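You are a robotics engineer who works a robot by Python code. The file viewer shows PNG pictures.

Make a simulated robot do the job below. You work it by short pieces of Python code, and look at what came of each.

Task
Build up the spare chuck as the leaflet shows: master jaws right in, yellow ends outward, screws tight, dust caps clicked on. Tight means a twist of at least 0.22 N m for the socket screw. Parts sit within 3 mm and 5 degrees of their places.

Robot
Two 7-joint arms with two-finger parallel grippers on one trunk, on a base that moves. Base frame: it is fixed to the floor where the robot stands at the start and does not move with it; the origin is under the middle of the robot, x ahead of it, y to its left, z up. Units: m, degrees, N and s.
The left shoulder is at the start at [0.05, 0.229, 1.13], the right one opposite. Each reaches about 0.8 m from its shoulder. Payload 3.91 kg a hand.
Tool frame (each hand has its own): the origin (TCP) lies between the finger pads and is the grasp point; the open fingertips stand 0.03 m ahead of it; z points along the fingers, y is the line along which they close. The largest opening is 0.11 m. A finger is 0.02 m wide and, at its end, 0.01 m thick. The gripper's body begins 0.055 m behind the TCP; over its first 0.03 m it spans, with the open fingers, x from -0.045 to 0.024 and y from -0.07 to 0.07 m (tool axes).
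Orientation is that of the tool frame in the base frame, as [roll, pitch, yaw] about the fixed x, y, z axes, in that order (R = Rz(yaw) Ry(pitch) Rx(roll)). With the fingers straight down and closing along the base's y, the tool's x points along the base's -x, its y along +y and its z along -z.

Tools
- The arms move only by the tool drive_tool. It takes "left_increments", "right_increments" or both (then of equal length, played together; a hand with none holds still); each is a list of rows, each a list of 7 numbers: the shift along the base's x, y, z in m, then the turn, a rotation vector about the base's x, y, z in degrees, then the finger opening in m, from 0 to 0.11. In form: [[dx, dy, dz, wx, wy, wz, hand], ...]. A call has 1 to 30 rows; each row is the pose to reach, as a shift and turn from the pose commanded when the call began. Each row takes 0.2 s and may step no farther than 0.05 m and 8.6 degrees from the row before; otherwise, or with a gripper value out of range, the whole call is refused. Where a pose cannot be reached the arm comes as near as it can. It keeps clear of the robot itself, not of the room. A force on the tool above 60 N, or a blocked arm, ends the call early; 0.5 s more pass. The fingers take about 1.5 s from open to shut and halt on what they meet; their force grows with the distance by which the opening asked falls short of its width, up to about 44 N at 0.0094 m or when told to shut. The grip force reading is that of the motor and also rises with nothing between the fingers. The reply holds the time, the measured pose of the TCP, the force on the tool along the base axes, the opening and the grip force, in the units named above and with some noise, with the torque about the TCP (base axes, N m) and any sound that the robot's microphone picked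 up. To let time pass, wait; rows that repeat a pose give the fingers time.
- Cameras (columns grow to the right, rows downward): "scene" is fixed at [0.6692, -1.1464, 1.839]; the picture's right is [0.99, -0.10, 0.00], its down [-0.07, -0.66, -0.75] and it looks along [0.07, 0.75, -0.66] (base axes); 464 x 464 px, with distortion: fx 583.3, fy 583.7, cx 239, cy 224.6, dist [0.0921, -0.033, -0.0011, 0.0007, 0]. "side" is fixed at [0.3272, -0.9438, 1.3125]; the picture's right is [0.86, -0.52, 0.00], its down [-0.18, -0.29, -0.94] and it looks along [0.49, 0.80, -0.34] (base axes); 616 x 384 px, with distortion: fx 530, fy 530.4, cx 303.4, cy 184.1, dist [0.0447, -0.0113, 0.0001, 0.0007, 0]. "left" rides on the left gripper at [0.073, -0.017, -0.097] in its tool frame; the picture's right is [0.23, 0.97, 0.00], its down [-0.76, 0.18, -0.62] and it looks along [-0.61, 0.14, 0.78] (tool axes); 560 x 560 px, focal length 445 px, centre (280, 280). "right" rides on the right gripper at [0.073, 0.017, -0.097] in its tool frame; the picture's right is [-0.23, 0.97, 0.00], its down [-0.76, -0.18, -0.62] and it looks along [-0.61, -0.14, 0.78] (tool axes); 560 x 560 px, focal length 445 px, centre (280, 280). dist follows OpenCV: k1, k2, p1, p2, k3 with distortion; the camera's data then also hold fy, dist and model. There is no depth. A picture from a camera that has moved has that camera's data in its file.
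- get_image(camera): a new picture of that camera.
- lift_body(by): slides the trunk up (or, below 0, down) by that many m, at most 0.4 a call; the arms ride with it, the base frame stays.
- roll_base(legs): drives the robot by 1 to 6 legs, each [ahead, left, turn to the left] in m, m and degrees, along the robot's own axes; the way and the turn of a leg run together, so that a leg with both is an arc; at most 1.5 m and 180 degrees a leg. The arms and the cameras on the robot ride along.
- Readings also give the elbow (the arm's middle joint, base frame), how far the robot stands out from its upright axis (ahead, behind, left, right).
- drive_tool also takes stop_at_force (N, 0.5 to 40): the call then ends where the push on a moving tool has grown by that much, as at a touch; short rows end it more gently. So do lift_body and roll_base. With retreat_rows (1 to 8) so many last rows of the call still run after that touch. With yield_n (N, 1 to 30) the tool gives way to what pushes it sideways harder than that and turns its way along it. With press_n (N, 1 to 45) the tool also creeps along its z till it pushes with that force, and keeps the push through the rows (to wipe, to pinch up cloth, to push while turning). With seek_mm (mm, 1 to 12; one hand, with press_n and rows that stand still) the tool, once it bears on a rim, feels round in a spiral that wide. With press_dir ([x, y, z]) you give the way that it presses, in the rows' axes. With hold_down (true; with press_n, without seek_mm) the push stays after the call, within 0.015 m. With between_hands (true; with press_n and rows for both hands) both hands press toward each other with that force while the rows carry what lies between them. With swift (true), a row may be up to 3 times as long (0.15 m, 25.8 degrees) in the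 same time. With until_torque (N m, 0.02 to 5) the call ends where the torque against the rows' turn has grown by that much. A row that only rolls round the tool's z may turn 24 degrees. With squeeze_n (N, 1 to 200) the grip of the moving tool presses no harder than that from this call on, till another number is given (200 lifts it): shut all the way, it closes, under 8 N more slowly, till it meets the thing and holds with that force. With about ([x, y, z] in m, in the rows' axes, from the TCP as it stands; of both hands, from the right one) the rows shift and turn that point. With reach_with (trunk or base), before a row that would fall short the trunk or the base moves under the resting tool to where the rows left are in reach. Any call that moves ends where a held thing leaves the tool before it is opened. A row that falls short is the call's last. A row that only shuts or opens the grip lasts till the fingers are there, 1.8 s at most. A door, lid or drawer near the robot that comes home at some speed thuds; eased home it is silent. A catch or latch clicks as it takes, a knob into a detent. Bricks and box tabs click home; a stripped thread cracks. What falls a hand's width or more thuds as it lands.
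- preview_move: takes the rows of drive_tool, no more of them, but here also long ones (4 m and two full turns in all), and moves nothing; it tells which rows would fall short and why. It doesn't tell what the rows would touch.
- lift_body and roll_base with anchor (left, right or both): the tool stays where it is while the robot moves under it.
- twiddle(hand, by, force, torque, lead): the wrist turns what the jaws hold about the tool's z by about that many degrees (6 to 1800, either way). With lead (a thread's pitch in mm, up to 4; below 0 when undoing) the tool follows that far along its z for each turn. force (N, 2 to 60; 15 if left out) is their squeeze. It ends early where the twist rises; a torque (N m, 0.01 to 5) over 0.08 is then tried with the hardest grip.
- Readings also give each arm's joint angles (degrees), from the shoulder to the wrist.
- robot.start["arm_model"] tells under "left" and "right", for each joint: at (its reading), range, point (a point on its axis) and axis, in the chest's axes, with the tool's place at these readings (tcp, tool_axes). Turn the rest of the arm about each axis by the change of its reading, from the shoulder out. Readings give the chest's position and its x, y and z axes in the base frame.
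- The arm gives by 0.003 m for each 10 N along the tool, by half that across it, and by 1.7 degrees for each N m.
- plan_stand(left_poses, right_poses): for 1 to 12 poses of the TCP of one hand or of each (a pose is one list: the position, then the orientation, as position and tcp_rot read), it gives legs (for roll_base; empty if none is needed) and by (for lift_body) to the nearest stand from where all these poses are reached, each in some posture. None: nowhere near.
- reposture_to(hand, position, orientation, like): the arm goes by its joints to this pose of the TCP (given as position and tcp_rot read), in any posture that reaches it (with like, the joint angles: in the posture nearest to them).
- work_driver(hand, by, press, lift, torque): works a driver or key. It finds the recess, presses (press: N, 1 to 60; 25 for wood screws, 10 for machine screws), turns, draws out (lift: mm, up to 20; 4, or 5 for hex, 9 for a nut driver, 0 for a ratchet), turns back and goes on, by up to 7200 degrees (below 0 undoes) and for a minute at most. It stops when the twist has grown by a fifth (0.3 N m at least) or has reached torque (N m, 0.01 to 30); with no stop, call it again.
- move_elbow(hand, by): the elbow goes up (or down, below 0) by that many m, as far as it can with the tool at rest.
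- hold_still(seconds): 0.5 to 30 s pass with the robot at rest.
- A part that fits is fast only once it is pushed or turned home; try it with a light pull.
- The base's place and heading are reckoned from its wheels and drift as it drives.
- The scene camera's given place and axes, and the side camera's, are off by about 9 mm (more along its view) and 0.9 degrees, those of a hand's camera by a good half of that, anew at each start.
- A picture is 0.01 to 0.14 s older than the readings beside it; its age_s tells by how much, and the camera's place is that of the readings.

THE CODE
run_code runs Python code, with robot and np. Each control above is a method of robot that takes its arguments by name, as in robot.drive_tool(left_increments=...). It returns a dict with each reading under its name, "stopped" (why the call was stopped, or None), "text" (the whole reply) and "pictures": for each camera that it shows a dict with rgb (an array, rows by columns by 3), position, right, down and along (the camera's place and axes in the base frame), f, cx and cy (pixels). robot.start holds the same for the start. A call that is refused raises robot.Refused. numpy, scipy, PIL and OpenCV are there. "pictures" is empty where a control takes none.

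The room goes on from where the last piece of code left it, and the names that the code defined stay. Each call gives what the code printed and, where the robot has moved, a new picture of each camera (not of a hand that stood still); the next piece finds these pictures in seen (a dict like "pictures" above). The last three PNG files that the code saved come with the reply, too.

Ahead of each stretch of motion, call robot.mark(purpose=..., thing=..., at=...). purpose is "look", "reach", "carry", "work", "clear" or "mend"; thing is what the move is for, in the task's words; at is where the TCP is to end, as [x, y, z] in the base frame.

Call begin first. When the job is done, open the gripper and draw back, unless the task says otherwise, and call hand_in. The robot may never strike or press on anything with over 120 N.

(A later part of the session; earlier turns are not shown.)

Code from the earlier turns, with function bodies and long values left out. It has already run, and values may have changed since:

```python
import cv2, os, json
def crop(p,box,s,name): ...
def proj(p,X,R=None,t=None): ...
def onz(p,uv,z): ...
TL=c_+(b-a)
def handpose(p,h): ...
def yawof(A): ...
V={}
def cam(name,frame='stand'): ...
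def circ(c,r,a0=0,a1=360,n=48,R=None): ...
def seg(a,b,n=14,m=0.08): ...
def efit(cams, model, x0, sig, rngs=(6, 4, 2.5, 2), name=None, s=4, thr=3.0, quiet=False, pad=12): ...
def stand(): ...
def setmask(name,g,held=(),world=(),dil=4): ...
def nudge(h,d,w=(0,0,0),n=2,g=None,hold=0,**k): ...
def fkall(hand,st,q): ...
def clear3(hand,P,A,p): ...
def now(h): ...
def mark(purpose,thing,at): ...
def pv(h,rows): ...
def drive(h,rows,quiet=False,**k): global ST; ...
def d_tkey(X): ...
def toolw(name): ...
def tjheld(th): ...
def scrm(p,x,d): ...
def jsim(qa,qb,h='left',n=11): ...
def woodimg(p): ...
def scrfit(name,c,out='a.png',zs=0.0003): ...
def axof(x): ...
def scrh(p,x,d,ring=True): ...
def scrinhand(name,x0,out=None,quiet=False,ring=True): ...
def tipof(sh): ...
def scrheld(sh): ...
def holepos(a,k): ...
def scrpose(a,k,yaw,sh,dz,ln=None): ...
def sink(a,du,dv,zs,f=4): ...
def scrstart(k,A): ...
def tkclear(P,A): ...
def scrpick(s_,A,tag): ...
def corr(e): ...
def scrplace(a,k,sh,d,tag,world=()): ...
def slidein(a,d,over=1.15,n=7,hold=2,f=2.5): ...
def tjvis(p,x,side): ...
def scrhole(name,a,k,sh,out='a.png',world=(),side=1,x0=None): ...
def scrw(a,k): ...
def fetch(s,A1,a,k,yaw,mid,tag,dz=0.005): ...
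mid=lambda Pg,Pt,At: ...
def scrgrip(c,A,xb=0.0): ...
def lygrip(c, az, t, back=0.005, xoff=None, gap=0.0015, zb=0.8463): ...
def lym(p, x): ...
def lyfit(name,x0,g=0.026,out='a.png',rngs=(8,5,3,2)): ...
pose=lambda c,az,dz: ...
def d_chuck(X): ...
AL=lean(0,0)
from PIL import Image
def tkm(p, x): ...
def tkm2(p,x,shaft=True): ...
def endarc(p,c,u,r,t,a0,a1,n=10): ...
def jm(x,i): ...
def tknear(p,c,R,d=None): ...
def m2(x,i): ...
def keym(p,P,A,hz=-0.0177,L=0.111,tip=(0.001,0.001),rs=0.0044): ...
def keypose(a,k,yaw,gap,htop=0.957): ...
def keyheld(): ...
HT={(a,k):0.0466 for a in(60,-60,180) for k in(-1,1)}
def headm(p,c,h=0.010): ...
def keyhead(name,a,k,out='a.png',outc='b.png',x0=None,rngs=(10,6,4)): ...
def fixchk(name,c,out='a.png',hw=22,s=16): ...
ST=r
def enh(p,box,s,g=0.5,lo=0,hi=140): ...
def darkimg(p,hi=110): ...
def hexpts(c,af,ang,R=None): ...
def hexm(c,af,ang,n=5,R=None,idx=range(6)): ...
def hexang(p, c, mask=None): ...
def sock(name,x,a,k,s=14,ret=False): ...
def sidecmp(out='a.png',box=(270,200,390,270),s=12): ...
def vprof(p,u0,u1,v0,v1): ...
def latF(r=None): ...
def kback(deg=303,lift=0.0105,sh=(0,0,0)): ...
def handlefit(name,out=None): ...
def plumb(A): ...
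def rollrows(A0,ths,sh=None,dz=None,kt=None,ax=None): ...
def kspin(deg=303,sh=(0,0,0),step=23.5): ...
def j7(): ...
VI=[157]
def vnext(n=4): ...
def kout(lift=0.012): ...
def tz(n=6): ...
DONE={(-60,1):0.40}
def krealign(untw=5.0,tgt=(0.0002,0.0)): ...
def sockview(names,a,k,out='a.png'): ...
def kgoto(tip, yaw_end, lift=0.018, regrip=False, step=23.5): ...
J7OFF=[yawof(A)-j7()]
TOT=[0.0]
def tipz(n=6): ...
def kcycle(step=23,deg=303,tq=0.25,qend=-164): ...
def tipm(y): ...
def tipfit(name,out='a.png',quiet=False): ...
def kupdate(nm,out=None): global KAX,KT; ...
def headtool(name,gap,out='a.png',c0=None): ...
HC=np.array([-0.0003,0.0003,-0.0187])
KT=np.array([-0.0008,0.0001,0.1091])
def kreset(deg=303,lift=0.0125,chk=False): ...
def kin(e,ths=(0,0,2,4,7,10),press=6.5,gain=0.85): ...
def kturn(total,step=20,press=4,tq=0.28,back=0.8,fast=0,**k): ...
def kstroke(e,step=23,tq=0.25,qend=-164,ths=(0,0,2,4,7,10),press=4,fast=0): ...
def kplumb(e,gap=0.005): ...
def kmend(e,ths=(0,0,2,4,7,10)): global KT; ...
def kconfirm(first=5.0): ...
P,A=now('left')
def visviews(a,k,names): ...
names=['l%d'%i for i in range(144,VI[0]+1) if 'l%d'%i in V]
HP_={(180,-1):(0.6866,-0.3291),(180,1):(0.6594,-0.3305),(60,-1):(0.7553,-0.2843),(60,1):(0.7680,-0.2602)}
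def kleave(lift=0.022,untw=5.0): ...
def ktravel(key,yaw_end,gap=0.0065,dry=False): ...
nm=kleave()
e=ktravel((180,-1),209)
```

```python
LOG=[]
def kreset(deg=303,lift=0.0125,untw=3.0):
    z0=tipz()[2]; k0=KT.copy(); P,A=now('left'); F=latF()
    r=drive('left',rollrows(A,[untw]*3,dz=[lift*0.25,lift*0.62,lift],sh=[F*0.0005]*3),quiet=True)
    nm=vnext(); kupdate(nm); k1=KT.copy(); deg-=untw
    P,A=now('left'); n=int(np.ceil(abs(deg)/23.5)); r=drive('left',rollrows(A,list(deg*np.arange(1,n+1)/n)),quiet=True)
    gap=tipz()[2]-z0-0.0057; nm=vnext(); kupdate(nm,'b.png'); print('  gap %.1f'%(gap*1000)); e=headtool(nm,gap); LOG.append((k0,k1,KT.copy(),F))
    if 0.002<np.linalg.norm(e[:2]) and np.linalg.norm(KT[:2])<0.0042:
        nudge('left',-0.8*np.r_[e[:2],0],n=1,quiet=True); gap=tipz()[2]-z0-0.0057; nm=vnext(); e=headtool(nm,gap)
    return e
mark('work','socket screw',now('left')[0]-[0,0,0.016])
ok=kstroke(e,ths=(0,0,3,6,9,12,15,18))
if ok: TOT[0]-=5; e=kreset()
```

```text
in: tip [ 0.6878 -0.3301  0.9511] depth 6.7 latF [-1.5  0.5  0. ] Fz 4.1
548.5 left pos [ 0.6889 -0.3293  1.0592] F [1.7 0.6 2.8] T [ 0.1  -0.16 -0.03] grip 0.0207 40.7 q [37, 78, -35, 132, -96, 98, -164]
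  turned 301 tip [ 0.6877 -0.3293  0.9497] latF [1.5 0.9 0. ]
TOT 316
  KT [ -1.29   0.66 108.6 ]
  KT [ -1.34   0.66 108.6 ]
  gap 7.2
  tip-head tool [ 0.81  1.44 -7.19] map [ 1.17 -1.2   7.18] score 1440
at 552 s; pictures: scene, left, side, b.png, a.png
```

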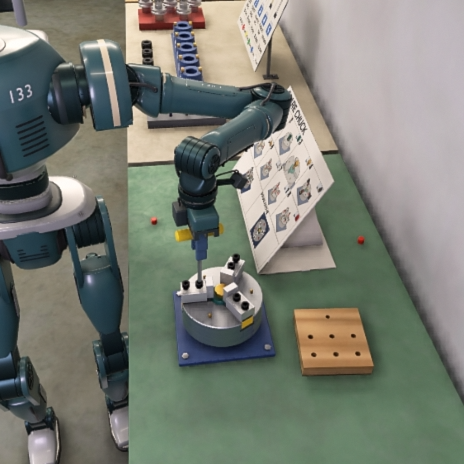

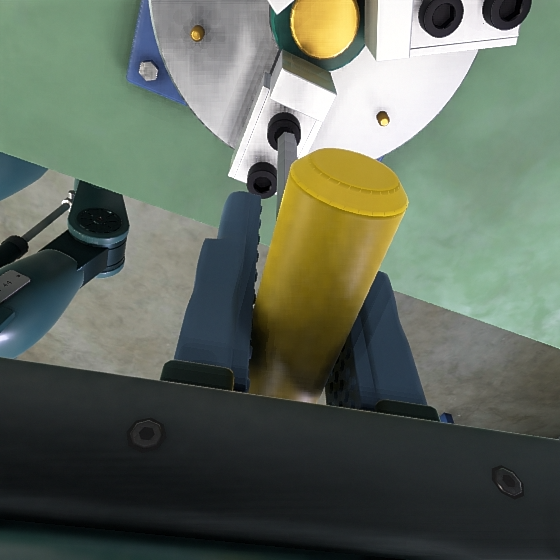

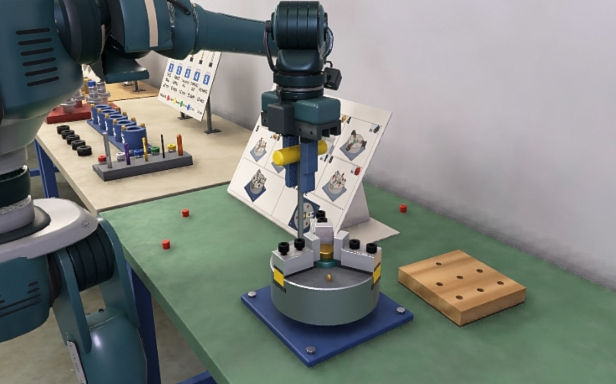

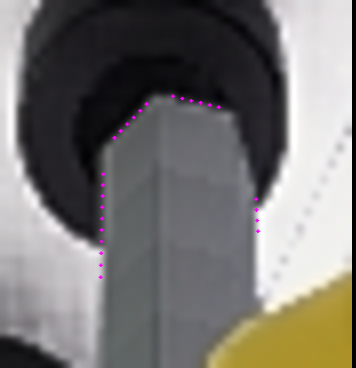

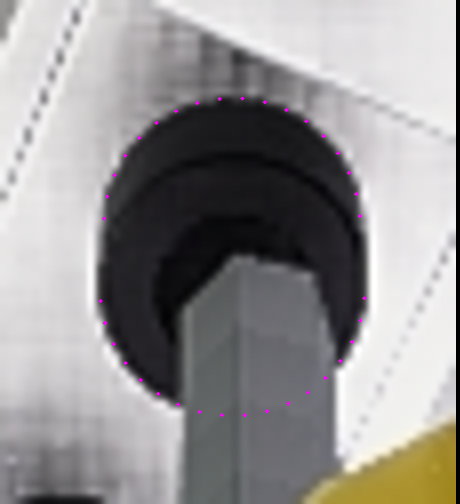

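```python
FF=[np.array([-0.0012,0.0009,0])]
def kreset(deg=303,lift=0.0118,untw=3.0):
    z0=tipz()[2]; k0=KT.copy(); P,A=now('left'); F=latF()
    r=drive('left',rollrows(A,[untw]*3,dz=[lift*0.25,lift*0.62,lift],sh=[F*0.0005]*3),quiet=True)
    nm=vnext(); kupdate(nm); k1=KT.copy(); deg-=untw
    P,A=now('left'); n=int(np.ceil(abs(deg)/23.5)); f=np.arange(1,n+1)/n; r=drive('left',rollrows(A,list(deg*f),sh=[FF[0]*t for t in f]),quiet=True)
    gap=tipz()[2]-z0-0.0059; nm=vnext(); kupdate(nm,'b.png'); print('  gap %.1f'%(gap*1000)); e=headtool(nm,gap); LOG.append((k0,k1,KT.copy(),F,e))
    if 0.002<np.linalg.norm(e[:2]) and np.linalg.norm(KT[:2])<0.0042:
        nudge('left',-0.8*np.r_[e[:2],0],n=1,quiet=True); gap=tipz()[2]-z0-0.0059; nm=vnext(); e=headtool(nm,gap)
    return e
ok=kstroke(e)
for i in range(2):
    if not ok: break
    e=kreset(); ok=kstroke(e)
q=sidecmp('c.png',box=(270,228,330,268),s=14)
```

```text
in: tip [ 0.687  -0.3281  0.9504] depth 4.9 latF [0.4 0.6 0. ] Fz 4.9
557.3 left pos [ 0.6872 -0.3296  1.058 ] F [1.6 3.2 2.5] T [ 0.29 -0.06  0.04] grip 0.0207 40.2 q [36, 78, -35, 132, -95, 97, -164]
  turned 293 tip [ 0.6873 -0.3302  0.9496] latF [0.6 2.6 0. ]
TOT 611
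  KT [ -1.47   2.09 108.6 ]
  KT [ -1.49   2.03 108.6 ]
  gap 5.3
  tip-head tool [-1.12  0.26 -5.33] map [-0.99 -0.48  5.34] score 1260
  in: tip [ 0.6864 -0.3304  0.9498] depth 5.7 latF [-0.4  0.3  0. ] Fz 1.4
566.2 left pos [ 0.689  -0.3284  1.0578] F [0.2 0.8 3. ] T [ 0.09 -0.07 -0.02] grip 0.0207 40.5 q [35, 79, -35, 132, -96, 97, -164]
  turned 292 tip [ 0.6897 -0.3309  0.9479] latF [0.7 0.8 0. ]
TOT 911
  KT [ -1.96   1.84 108.6 ]
  KT [ -2.03   1.83 108.6 ]
  gap 7.4
  tip-head tool [ 0.67 -0.8  -7.43] map [0.57 0.95 7.42] score 1304
  in: tip [ 0.6857 -0.33    0.9479] depth 5.9 latF [0.9 1.4 0. ] Fz 6.0
575.2 left pos [ 0.6847 -0.3287  1.0555] F [1.7 2.2 4.2] T [ 0.17 -0.14  0.02] grip 0.0207 40.8 q [36, 77, -36, 132, -96, 99, -163]
  turned 292 tip [ 0.6893 -0.3299  0.9473] latF [1.3 1.6 0. ]
TOT 1210
at 575 s; pictures: scene, left, side, b.png, a.png, c.png
```

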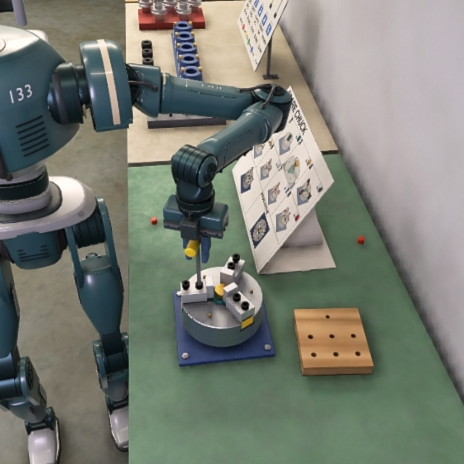

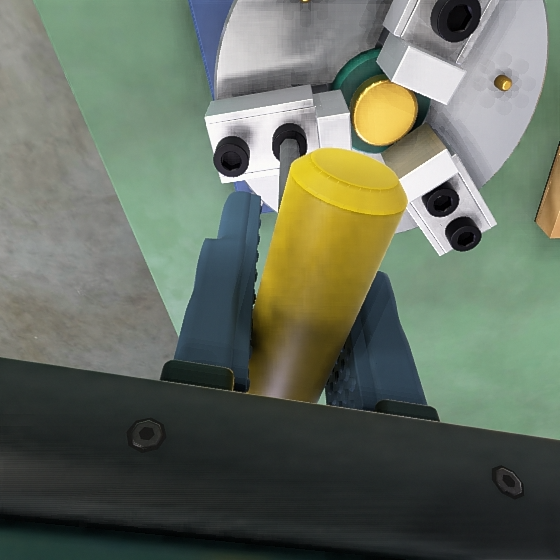

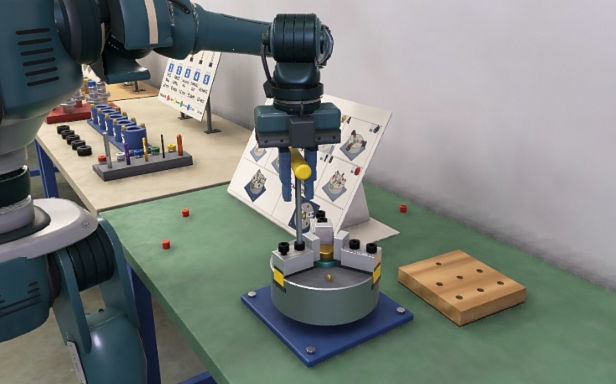

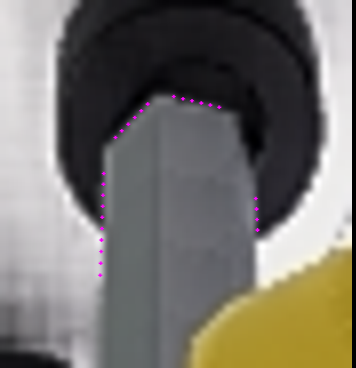

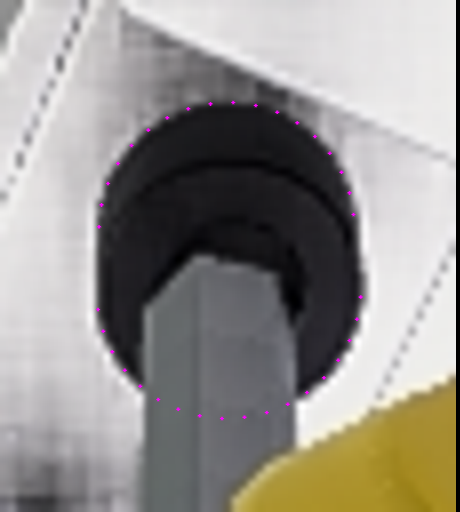

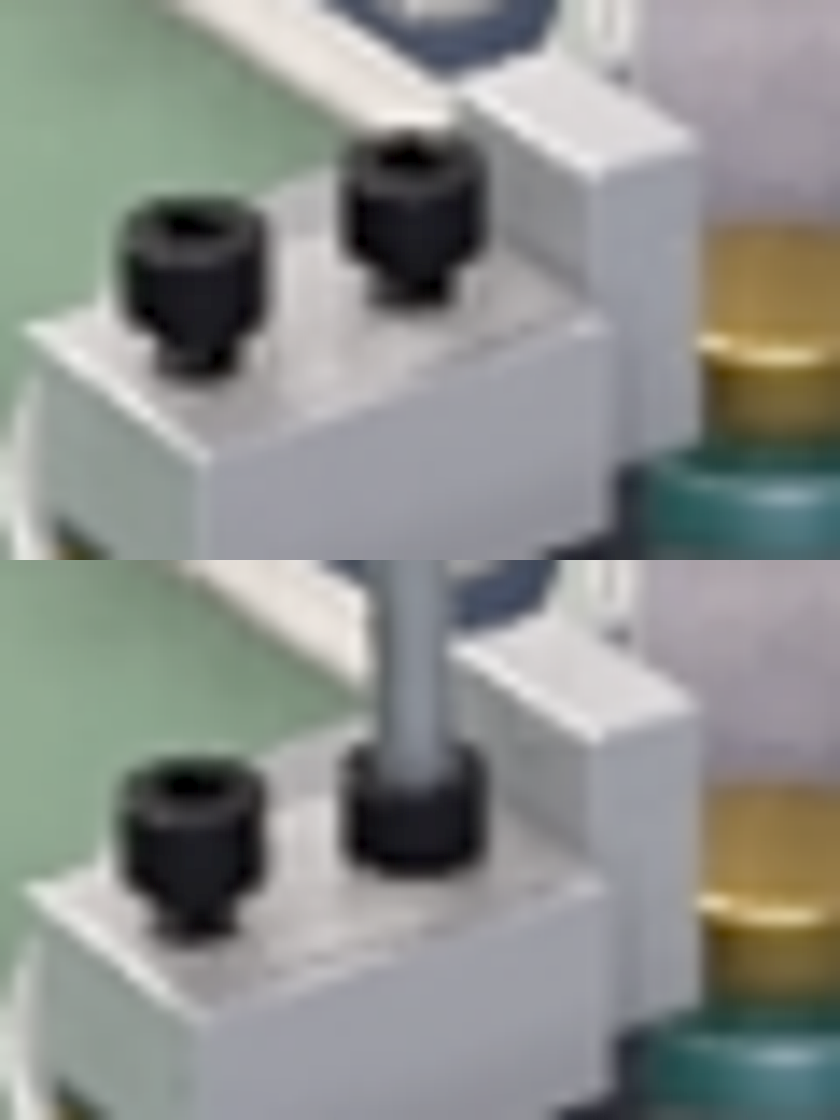

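```python
def kfinish(key):
    e=kreset(); fast=max(0,1370-TOT[0]-10)
    if np.linalg.norm(KT[:2])>0.0042:
        if not kmend(e): return False
        q0=j7(); r=kturn(j7()+164,step=7.5,back=0.5,tq=0.26,press=5,fast=fast,squeeze_n=200); TOT[0]+=q0-j7()+7; print(TOT)
    else: kstroke(e,step=7.5,fast=fast,tq=0.26,press=5)
    if ST['stopped'] and 'torque' in ST['stopped'] and TOT[0]>1300:
        DONE[key]=kconfirm(); HT[key]=0.041; return True
    return False
ok=kfinish((180,-1)); print(ok,DONE)
q=sidecmp('c.png',box=(270,228,330,268),s=14)
```

```text
KT [ -2.39   2.08 108.6 ]
  KT [ -2.44   2.1  108.6 ]
  gap 2.9
  tip-head tool [-0.82  0.38 -2.85] map [-0.7  -0.57  2.85] score 1347
  in: tip [ 0.6858 -0.3293  0.9468] depth 6.5 latF [-0.7  0.4  0. ] Fz 2.3
STOP: stopped in row 21 (left hand): the torque grew by the amount asked; the commanded pose is now the measured one
585.4 left pos [ 0.6845 -0.3295  1.054 ] F [-0.5  0.1  0.2] T [-0.01 -0.05  0.01] grip 0.0207 40.6 q [35, 78, -34, 132, -96, 97, -105]
  turned 235 tip [ 0.6884 -0.3308  0.9464] latF [ 0.5 -0.1  0. ]
TOT 1452
  twist 0.11 at 5.2
  twist 0.4 at 6.5
[]
True {(-60, 1): 0.4, (-60, -1): 0.33, (180, -1): 0.4}
at 587 s; pictures: scene, left, side, b.png, a.png, c.png
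```

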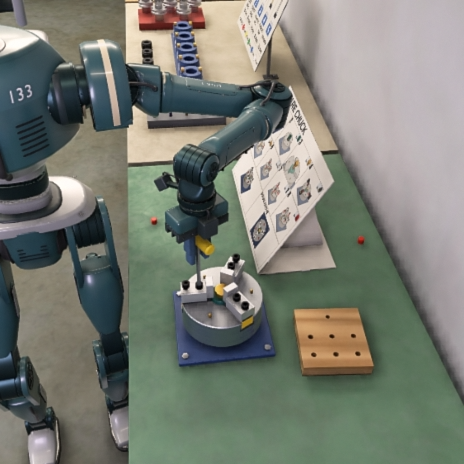

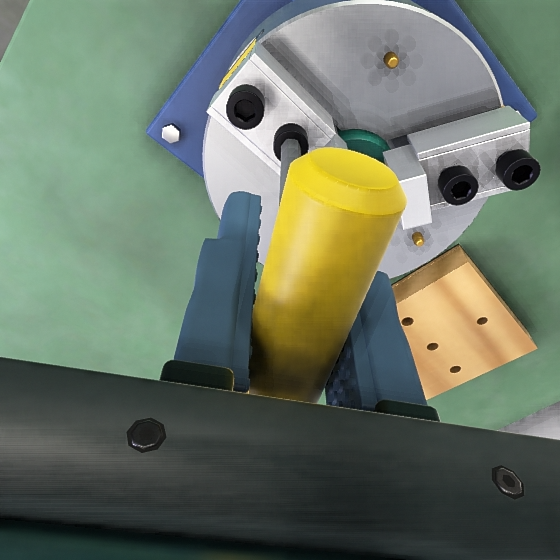

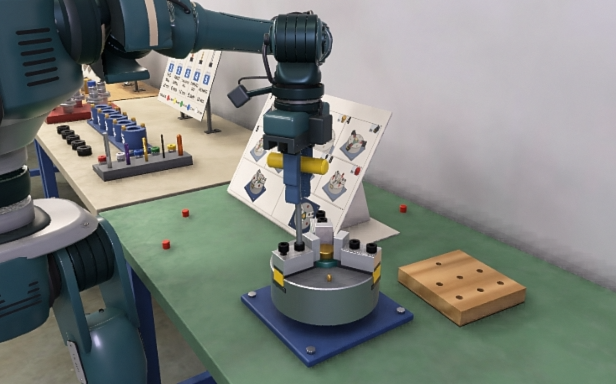

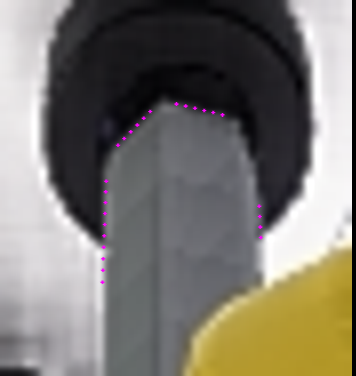

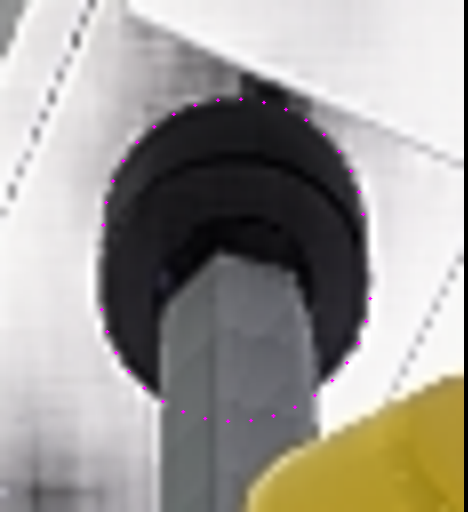

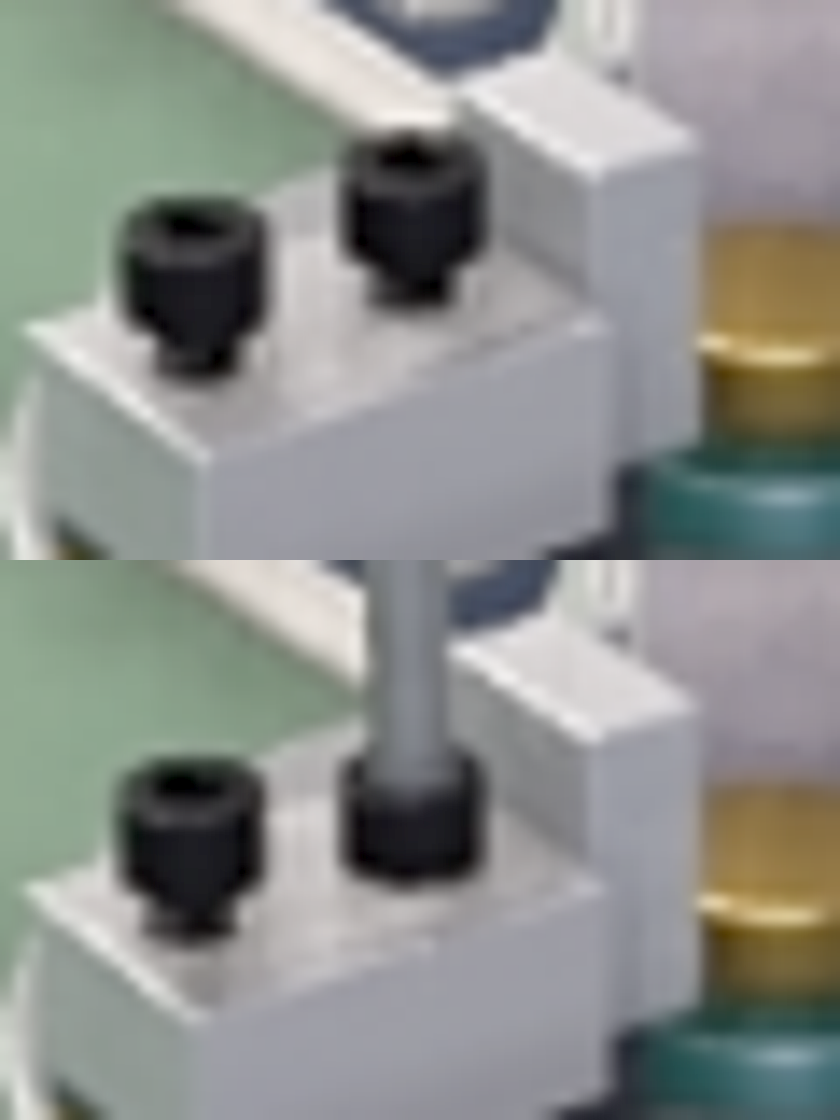

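```python
mark('reach','socket screw',np.r_[HP_[(180,1)],1.073])
nm=kleave(lift=0.020,untw=6); print(tipz())
e=ktravel((180,1),170)
```

```text
KT [ -2.43   2.37 108.6 ]
[ 0.6881 -0.3294  0.9661]
  dyaw 223.1 rows 10 tiltcorr [-0.02 -0.07  0.  ]
590.5 left pos [ 0.6627 -0.3297  1.0732] F [ 0.6  0.7 -0.7] T [ 0.    0.   -0.02] grip 0.0207 39.8 q [40, 72, -34, 134, -95, 106, 123]
  KT [ -2.54   2.31 108.6 ]
  gap 7.4
  tip-head tool [ 1.55  1.18 -7.38] map [ 1.27 -1.5   7.37] score 1380
at 590 s; pictures: scene, left, side, b.png, a.png
```

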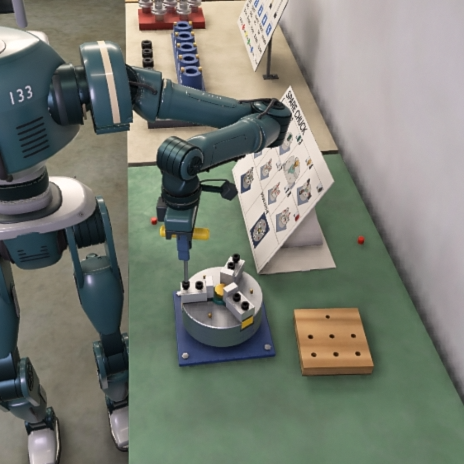

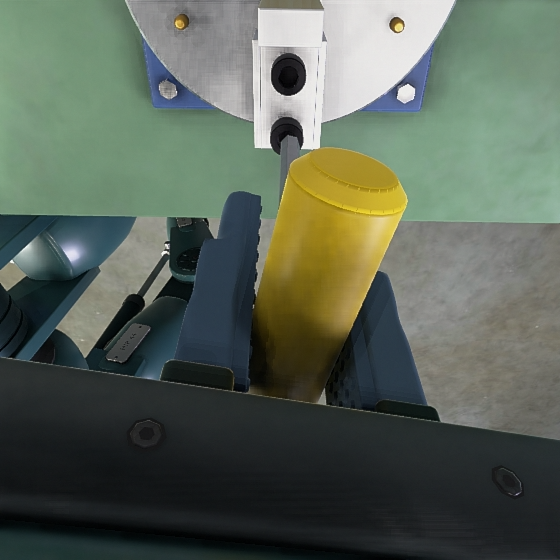

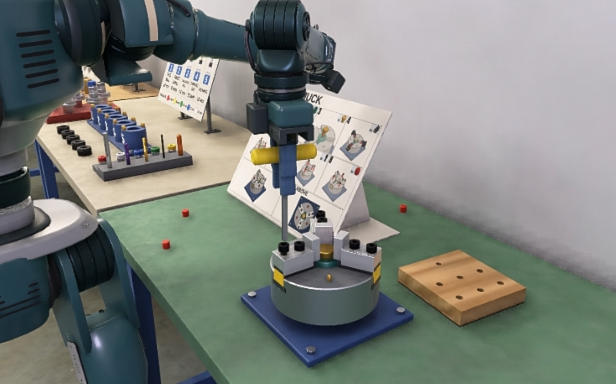

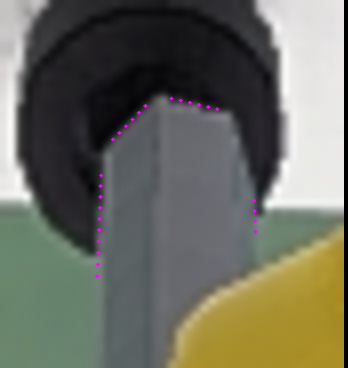

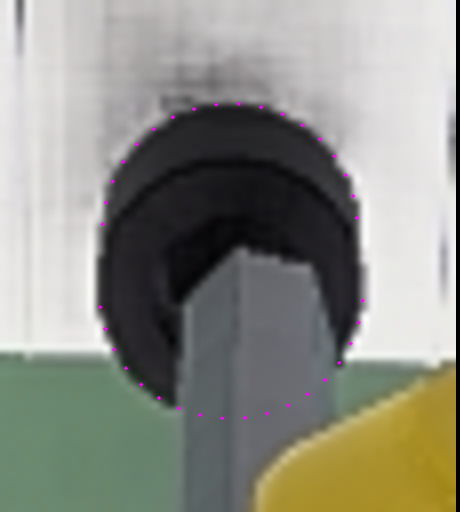

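```python
print(ST['left_elbow'], clear3('left',*fkall('left',stand(),ST['left_joint angles'])))
def krun(e,key):
    mark('work','socket screw',now('left')[0]-[0,0,0.018])
    ok=kstroke(e,ths=(0,0,3,6,9,12,15,18)); TOT[0]-=5
    while ok and TOT[0]<1080:
        e=kreset(); ok=kstroke(e)
    return ok
ok=krun(e,(180,1)); print(ok,ST['left_elbow'])
q=sidecmp('c.png',box=(270,228,330,268),s=14)
```

```text
[0.8385, -0.0858, 1.1857] [0.1113 0.2675 0.4025]
  in: tip [ 0.6607 -0.3293  0.9518] depth 6.0 latF [0.  0.7 0. ] Fz 5.2
595.8 left pos [ 0.6591 -0.3287  1.0598] F [0.8 2.1 0.4] T [ 0.19 -0.09  0.  ] grip 0.0207 40.6 q [44, 74, -42, 135, -96, 101, -163]
  turned 268 tip [ 0.6615 -0.3315  0.951 ] latF [0.8 1.7 0. ]
TOT 283
  KT [ -2.43   2.36 108.6 ]
  KT [ -2.53   2.18 108.6 ]
  gap 4.6
  tip-head tool [ 0.85  1.14 -4.65] map [ 0.89 -1.03  4.67] score 1380
  in: tip [ 0.6595 -0.3309  0.9499] depth 6.9 latF [ 0.4 -0.2  0. ] Fz 0.8
604.7 left pos [ 0.6572 -0.3267  1.0582] F [ 1.5 -1.1  2.9] T [-0.07 -0.11  0.  ] grip 0.0207 40.6 q [43, 75, -42, 136, -98, 100, -163]
  turned 292 tip [ 0.6608 -0.3318  0.9503] latF [ 1.  -0.7  0. ]
TOT 578
  KT [ -2.54   2.21 108.6 ]
  KT [  3.62  -3.23 108.6 ]
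  gap 4.0
  tip-head tool [ 4.85 -0.54 -4.01] map [4.69 1.08 4.08] score 622
CHECK
False [0.8407, -0.0852, 1.1845]
at 609 s; pictures: scene, left, side, b.png, a.png, c.png
```

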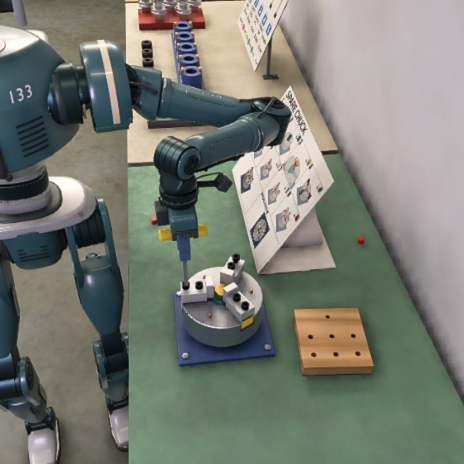

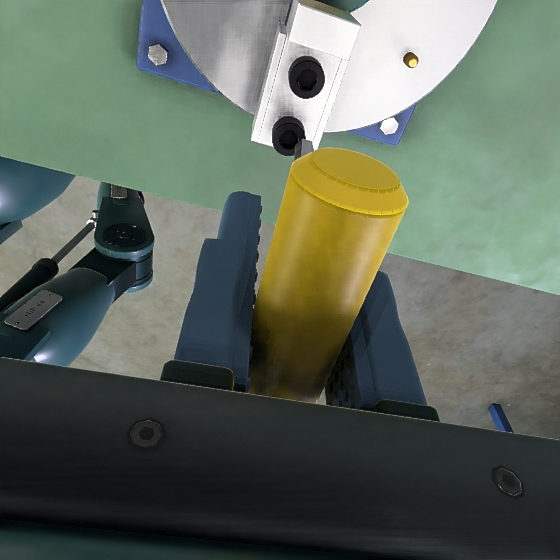

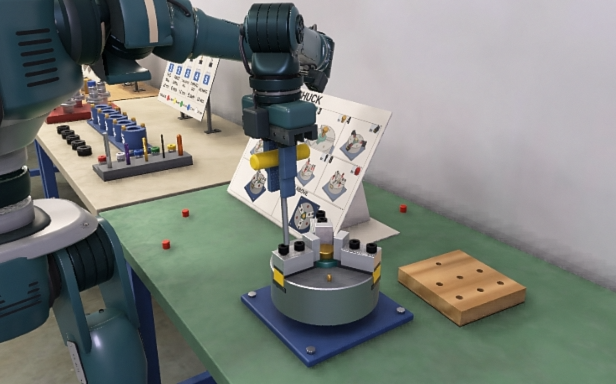

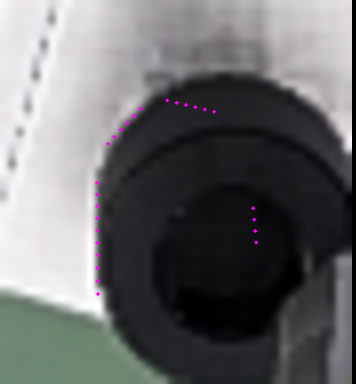

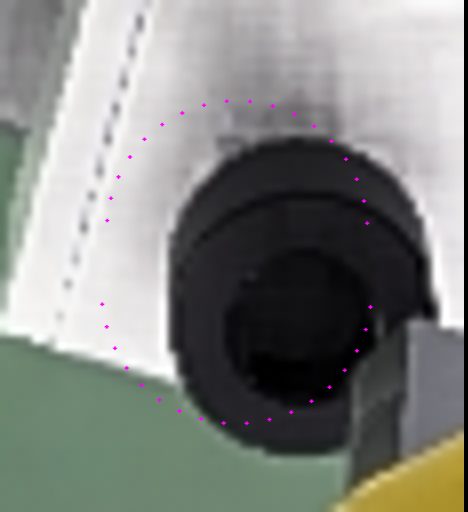

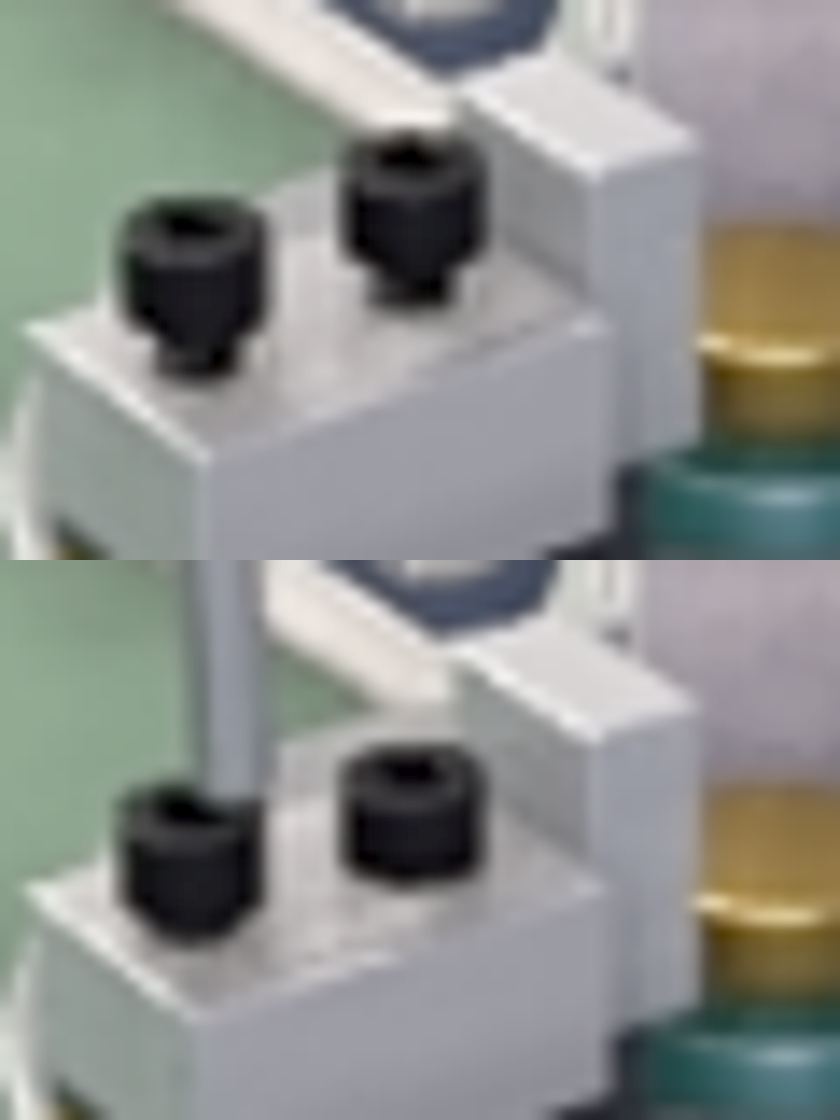

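```python
def tipm(y):
    T=np.r_[y[:2],KT[2]]; X=hexpts(T,y[2],y[3]); B=hexpts([0.0,0.0003,-0.0195],y[2],y[3]); f=lambda j,t:X[j]+(B[j]-X[j])*t
    return [seg(X[5],X[6],6,0.2),seg(X[4],X[5],6,0.2),seg(f(4,0.01),f(4,TL[0]),8),seg(f(1,0.005),f(1,0.03),3)]
TL=[0.08]
def tipfit(name,out='a.png',quiet=False,xr=(-0.006,0.004),yr=(-0.011,0.012)):
    tc=cam(name,'tool'); g=cv2.GaussianBlur(tc['rgb'].astype(np.float32),(0,0),0.7); best=None; TL[0]=0.07
    for x_ in np.arange(xr[0],xr[1],0.0004):
        for y_ in np.arange(yr[0],yr[1],0.0004):
            L=tipm([x_,y_,0.0079,0]); ins=[];outs=[]; cen=proj(tc,[[x_,y_,KT[2]-0.006]])[0]
            for j,c in enumerate(L):
                uv=proj(tc,c)-0.5; t=uv[-1]-uv[0]; t/=np.linalg.norm(t); nrm=np.array([t[1],-t[0]])
                if nrm@(uv.mean(0)-cen)<0: nrm=-nrm
                for A_,s_ in((ins,-1.5),(outs,1.5)):
                    q=(uv+s_*nrm+0.5).astype(int); A_.append(g[q[:,1],q[:,0]])
            q=(proj(tc,[[x_+0.002,y_+d_,KT[2]-0.001] for d_ in(-0.001,0.001,0.002)])).astype(int); ref=np.median(g[q[:,1],q[:,0]],0)
            if ref.mean()<62 or ref.mean()>175 or ref[0]-ref[2]>70: continue
            sc=sum(w_*(np.minimum(np.linalg.norm(o-ref,axis=1),70).mean()-0.7*np.minimum(np.linalg.norm(i_-ref,axis=1),70).mean()) for w_,i_,o in zip((1.5,1,1,0.7),ins,outs))
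            if best is None or sc>best[0]: best=(sc,x_,y_)
    TL[0]=0.07 if best[2]>0.005 else 0.16
    y=efit([tc],lambda y,i:tipm(y),[best[1],best[2],0.0079,0],[.0006,.0006,.0001,0.5],rngs=(2,1.5),name=out,s=8,quiet=quiet)
    if not quiet: print('score',best)
    return y
nm=vnext(8); y=tipfit(nm,'a.png')
for n_ in('l150','l155','l143','l171','l176','l179'): print(n_,(tipfit(n_,None,True)[:2]*1000).round(2))
crop(V[nm],(265,110,330,170),14,'b.png')
```

```text
efit [-0.00286, 0.0101, 0.0079, 0.00532] sd [0.00014, 0.00021, 0.0001, 0.49876] n 11 med 0.14 in1 0.82
score (np.float32(171.60265), np.float64(-0.003199999999999999), np.float64(0.010599999999999964))
l150 [-0.34 -5.  ]
l155 [-0.75 -0.02]
l143 [1.34 1.1 ]
l171 [-0.71  5.7 ]
l176 [-2.21  1.35]
l179 [-2.23  7.72]
at 609 s; pictures: a.png, b.png
```

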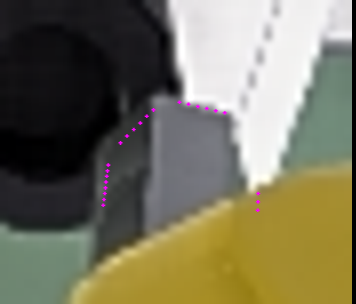

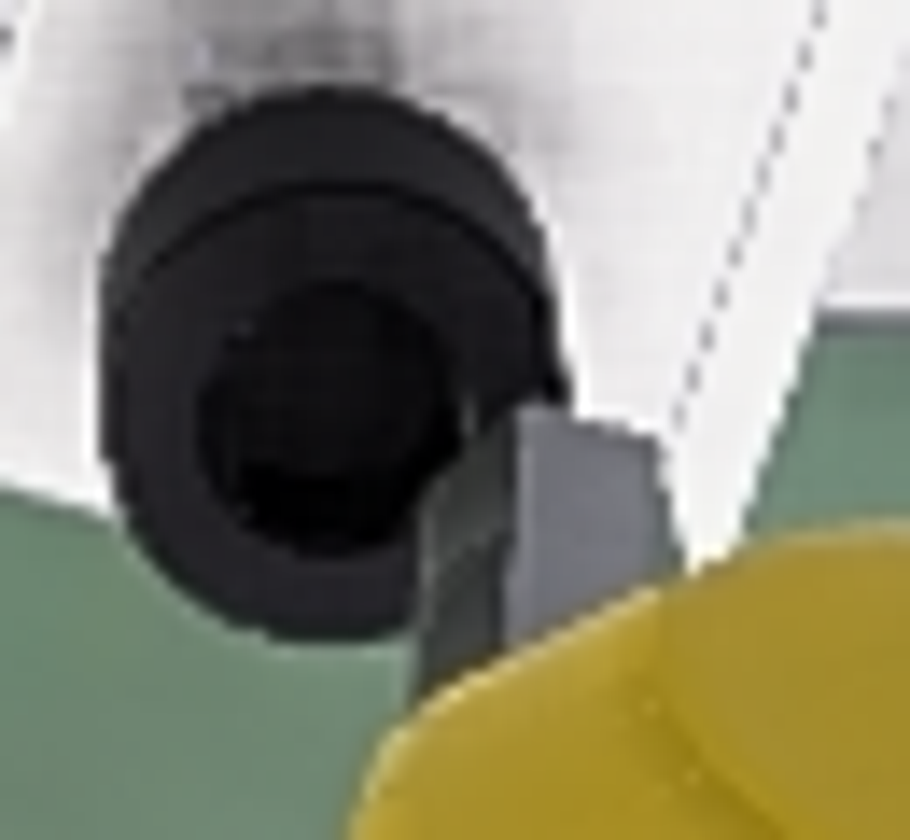

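```python
tc=cam(nm,'tool'); ps=[]
for uv,az in(((302.1,138.9),-30),((312.3,141.2),30),((295.3,144.8),-90)):
    X=onz(tc,uv,KT[2]); ps.append(X[:2]-0.0079/np.sqrt(3)*np.array([np.cos(np.radians(az)),np.sin(np.radians(az))]))
print(np.array(ps)*1000); KT[:2]=np.mean(ps,0); HC[0]=-0.001; KAX=(KT-HC)/np.linalg.norm(KT-HC)
e=headtool(nm,0.004)
ok=kmend(e); print(ok)
```

```text
[[-2.8165  9.3766]
 [-2.7744  9.7509]
 [-2.3538  9.2802]]
  tip-head tool [-0.22  7.89 -4.  ] map [ 0.53 -7.83  4.09] score 1560
  tip-head tool [-3.51  1.08 -5.25] map [-3.41 -1.82  5.12] score 813
  tip-head tool [ 2.37  0.89 -5.81] map [ 2.42 -1.04  5.76] score 636
  in: tip [ 0.6607 -0.328   0.9551] depth 1.3 latF [0.3 1.7 0. ] Fz 4.5
NOT IN
False
at 612 s; pictures: scene, left, side, a.png
```

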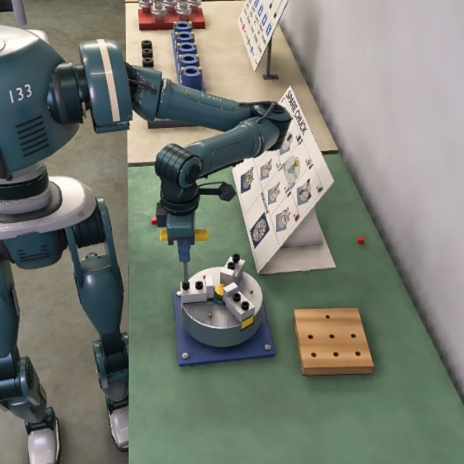

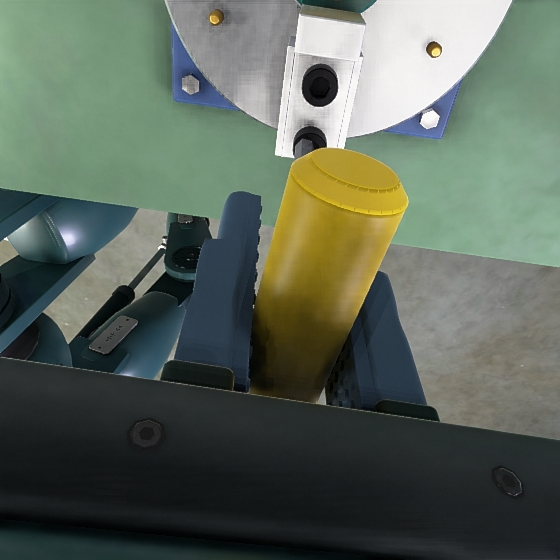

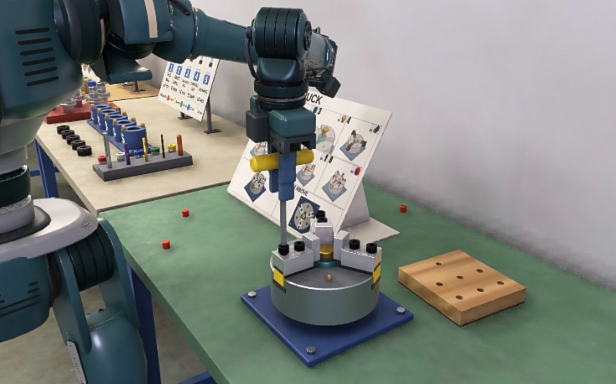

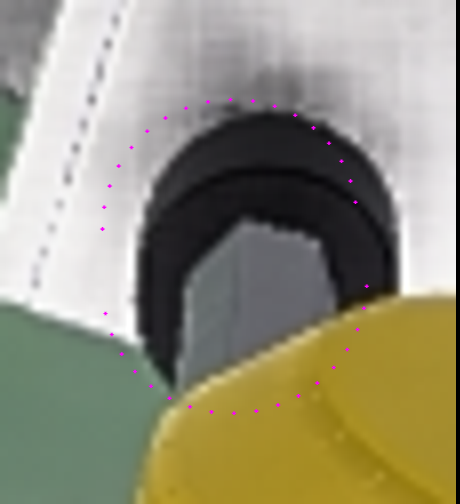

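```python
def headtool(name,gap,out='a.png',c0=None):
    setmask(name,0.021,keyheld(),dil=2); p=toolw(name); T=AL@KT
    g=p['rgb'].astype(float).mean(2); best=None
    for dx in np.arange(min(0,T[0])-0.007,max(0,T[0])+0.0071,0.001):
        for dy in np.arange(min(0,T[1])-0.007,max(0,T[1])+0.0071,0.001):
            c=np.r_[dx,dy,T[2]-gap]; uv=proj(p,np.vstack(headm(p,c))); cen=uv.mean(0); n_=(uv-cen)/np.linalg.norm(uv-cen,axis=1)[:,None]
            a=(uv-2*n_).astype(int); b=(uv+2*n_).astype(int); ok=~p['mask'][a[:,1],a[:,0]]&~p['mask'][b[:,1],b[:,0]]
            sc=np.minimum(g[b[:,1],b[:,0]]-g[a[:,1],a[:,0]],60)[ok].sum()
            if best is None or sc>best[0]: best=(sc,c)
    c=efit([p],lambda y,i:headm(p,y),best[1],[.002,.002,0],rngs=(4,3,2),name=out,s=8,quiet=True)
    P,A=handpose(V[name],'left'); e=A@AL.T@(T-c); print('  tip-head tool',(AL.T@(T-c)*1000).round(2),'map',(e*1000).round(2),'score',int(best[0])); HS[0]=best[0]; return e
HS=[0]
nm=vnext(8); y=tipfit(nm,'b.png'); e=headtool(nm,-0.0005); P,A=now('left'); print(np.degrees(A@KAX))
```

```text
efit [-0.00263, 0.00844, 0.0079, -0.00819] sd [0.00015, 0.00014, 0.0001, 0.49915] n 16 med 0.15 in1 0.88
score (np.float32(232.10245), np.float64(-0.0027999999999999987), np.float64(0.008599999999999965))
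  tip-head tool [ 0.58 -3.07  0.5 ] map [ 0.79  3.05 -0.26] score 720
[ -0.0105   0.2156 -57.2954]
at 612 s; pictures: b.png, a.png
```

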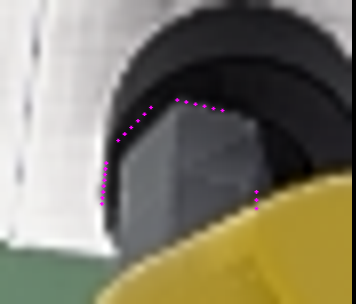

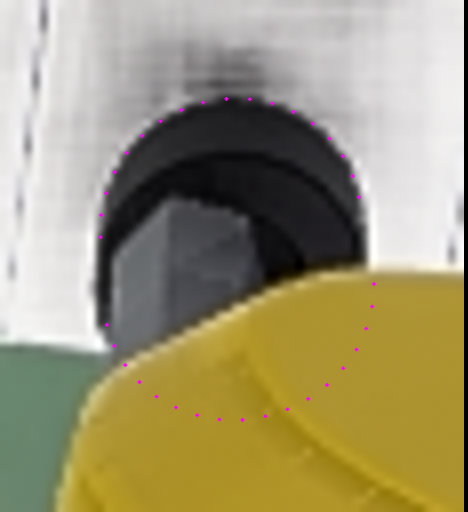

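```python
ZH=tipz()[2]; P,A=now('left')
e=headtool(nm,0.0,None)
rows=[[0,0,0.0035,0,0,0,0.0],[float(-0.9*e[0]),float(-0.9*e[1]),0.0055,0,0,0,0.0]]
r=drive('left',rows); nm=vnext(8); gap=tipz()[2]-ZH; print(gap); e=headtool(nm,gap)
```

```text
tip-head tool [ 0.74 -3.13 -0.  ] map [0.95 3.07 0.24] score 840
612.8 left pos [ 0.6608 -0.3305  1.0677] F [ 1.3 -1.2 -1. ] T [-0.02 -0.01  0.01] grip 0.0209 40.4 q [46, 71, -42, 132, -94, 107, 130]
0.003049789722679108
  tip-head tool [ 0.56  1.12 -3.05] map [ 0.43 -1.37  2.97] score 1140
at 613 s; pictures: scene, left, side, a.png
```

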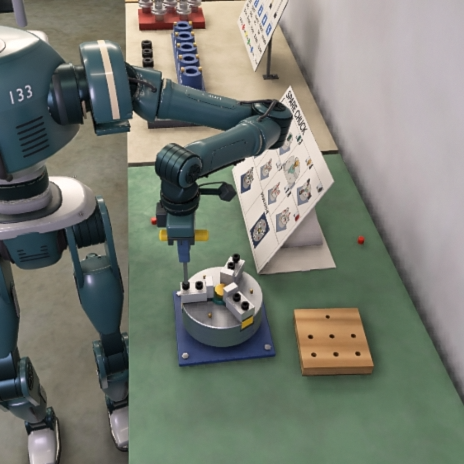

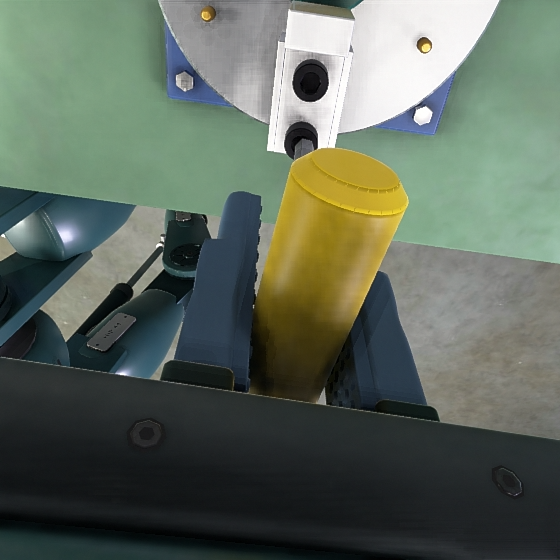

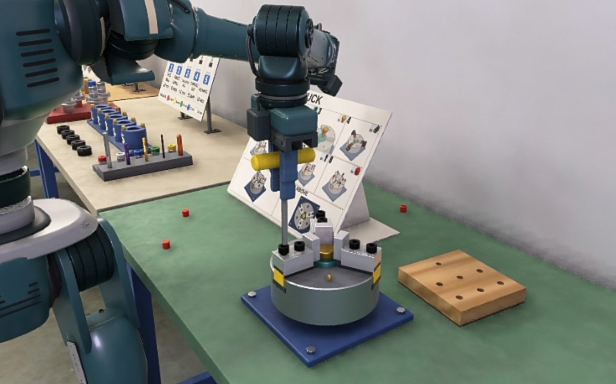

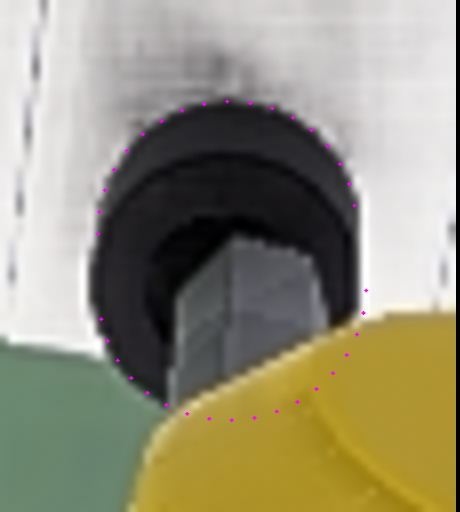

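```python
def kafter():
    global KT
    krealign(untw=0.0,tgt=(0.0006,-0.0006)); nm=vnext(); KT=np.array([0,0,KT[2]-0.0003]); HC[2]-=0.0003
    e=headtool(nm,-0.0059); P,A=now('left'); KT[:2]=-(A.T@e)[:2]; print('  KT',(KT*1000).round(2),handlefit(nm))
    mark('work','socket screw',P-[0,0,0.001])
P,A=now('left'); r=drive('left',rollrows(A,[5,10],sh=[-0.4*np.r_[e[:2],0],-0.8*np.r_[e[:2],0]],ax=[0,0,1]),quiet=True)
nm=vnext(6); e=headtool(nm,tipz()[2]-ZH)
if np.linalg.norm(e[:2])<0.0013:
    dep=kin(e,gain=0.6)
    if dep>0.003:
        kafter()
        q0=j7(); r=kturn(j7()+164,step=22,back=0.5,tq=0.25,squeeze_n=200); TOT[0]+=q0-j7()+7; print(TOT)
```

```text
tip-head tool [-0.23 -1.34 -3.22] map [-0.39  1.08  3.3 ] score 1080
  in: tip [ 0.6602 -0.3307  0.9483] depth 6.7 latF [-0.7  0.7  0. ] Fz 7.9
616.3 left pos [ 0.6588 -0.3318  1.0568] F [ 0.3 -0.4  1.9] T [ 0.04 -0.    0.  ] grip 0.0214 8.2 q [42, 73, -41, 134, -97, 101, 129]
  tip-head tool [-0.53  1.3   5.9 ] map [-0.62 -1.23 -5.91] score 1440
  KT [  0.53  -1.3  108.3 ] [  0.     0.63 -17.97   0.53   0.  ]
619.7 left pos [ 0.6611 -0.33    1.0556] F [ 1.5 -2.5  0.2] T [-0.17 -0.08  0.04] grip 0.0208 41.0 q [45, 75, -45, 135, -97, 98, -164]
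  turned 293 tip [ 0.6608 -0.3301  0.947 ] latF [ 0.7 -1.6  0. ]
[878.0]
at 620 s; pictures: scene, left, side, a.png
```

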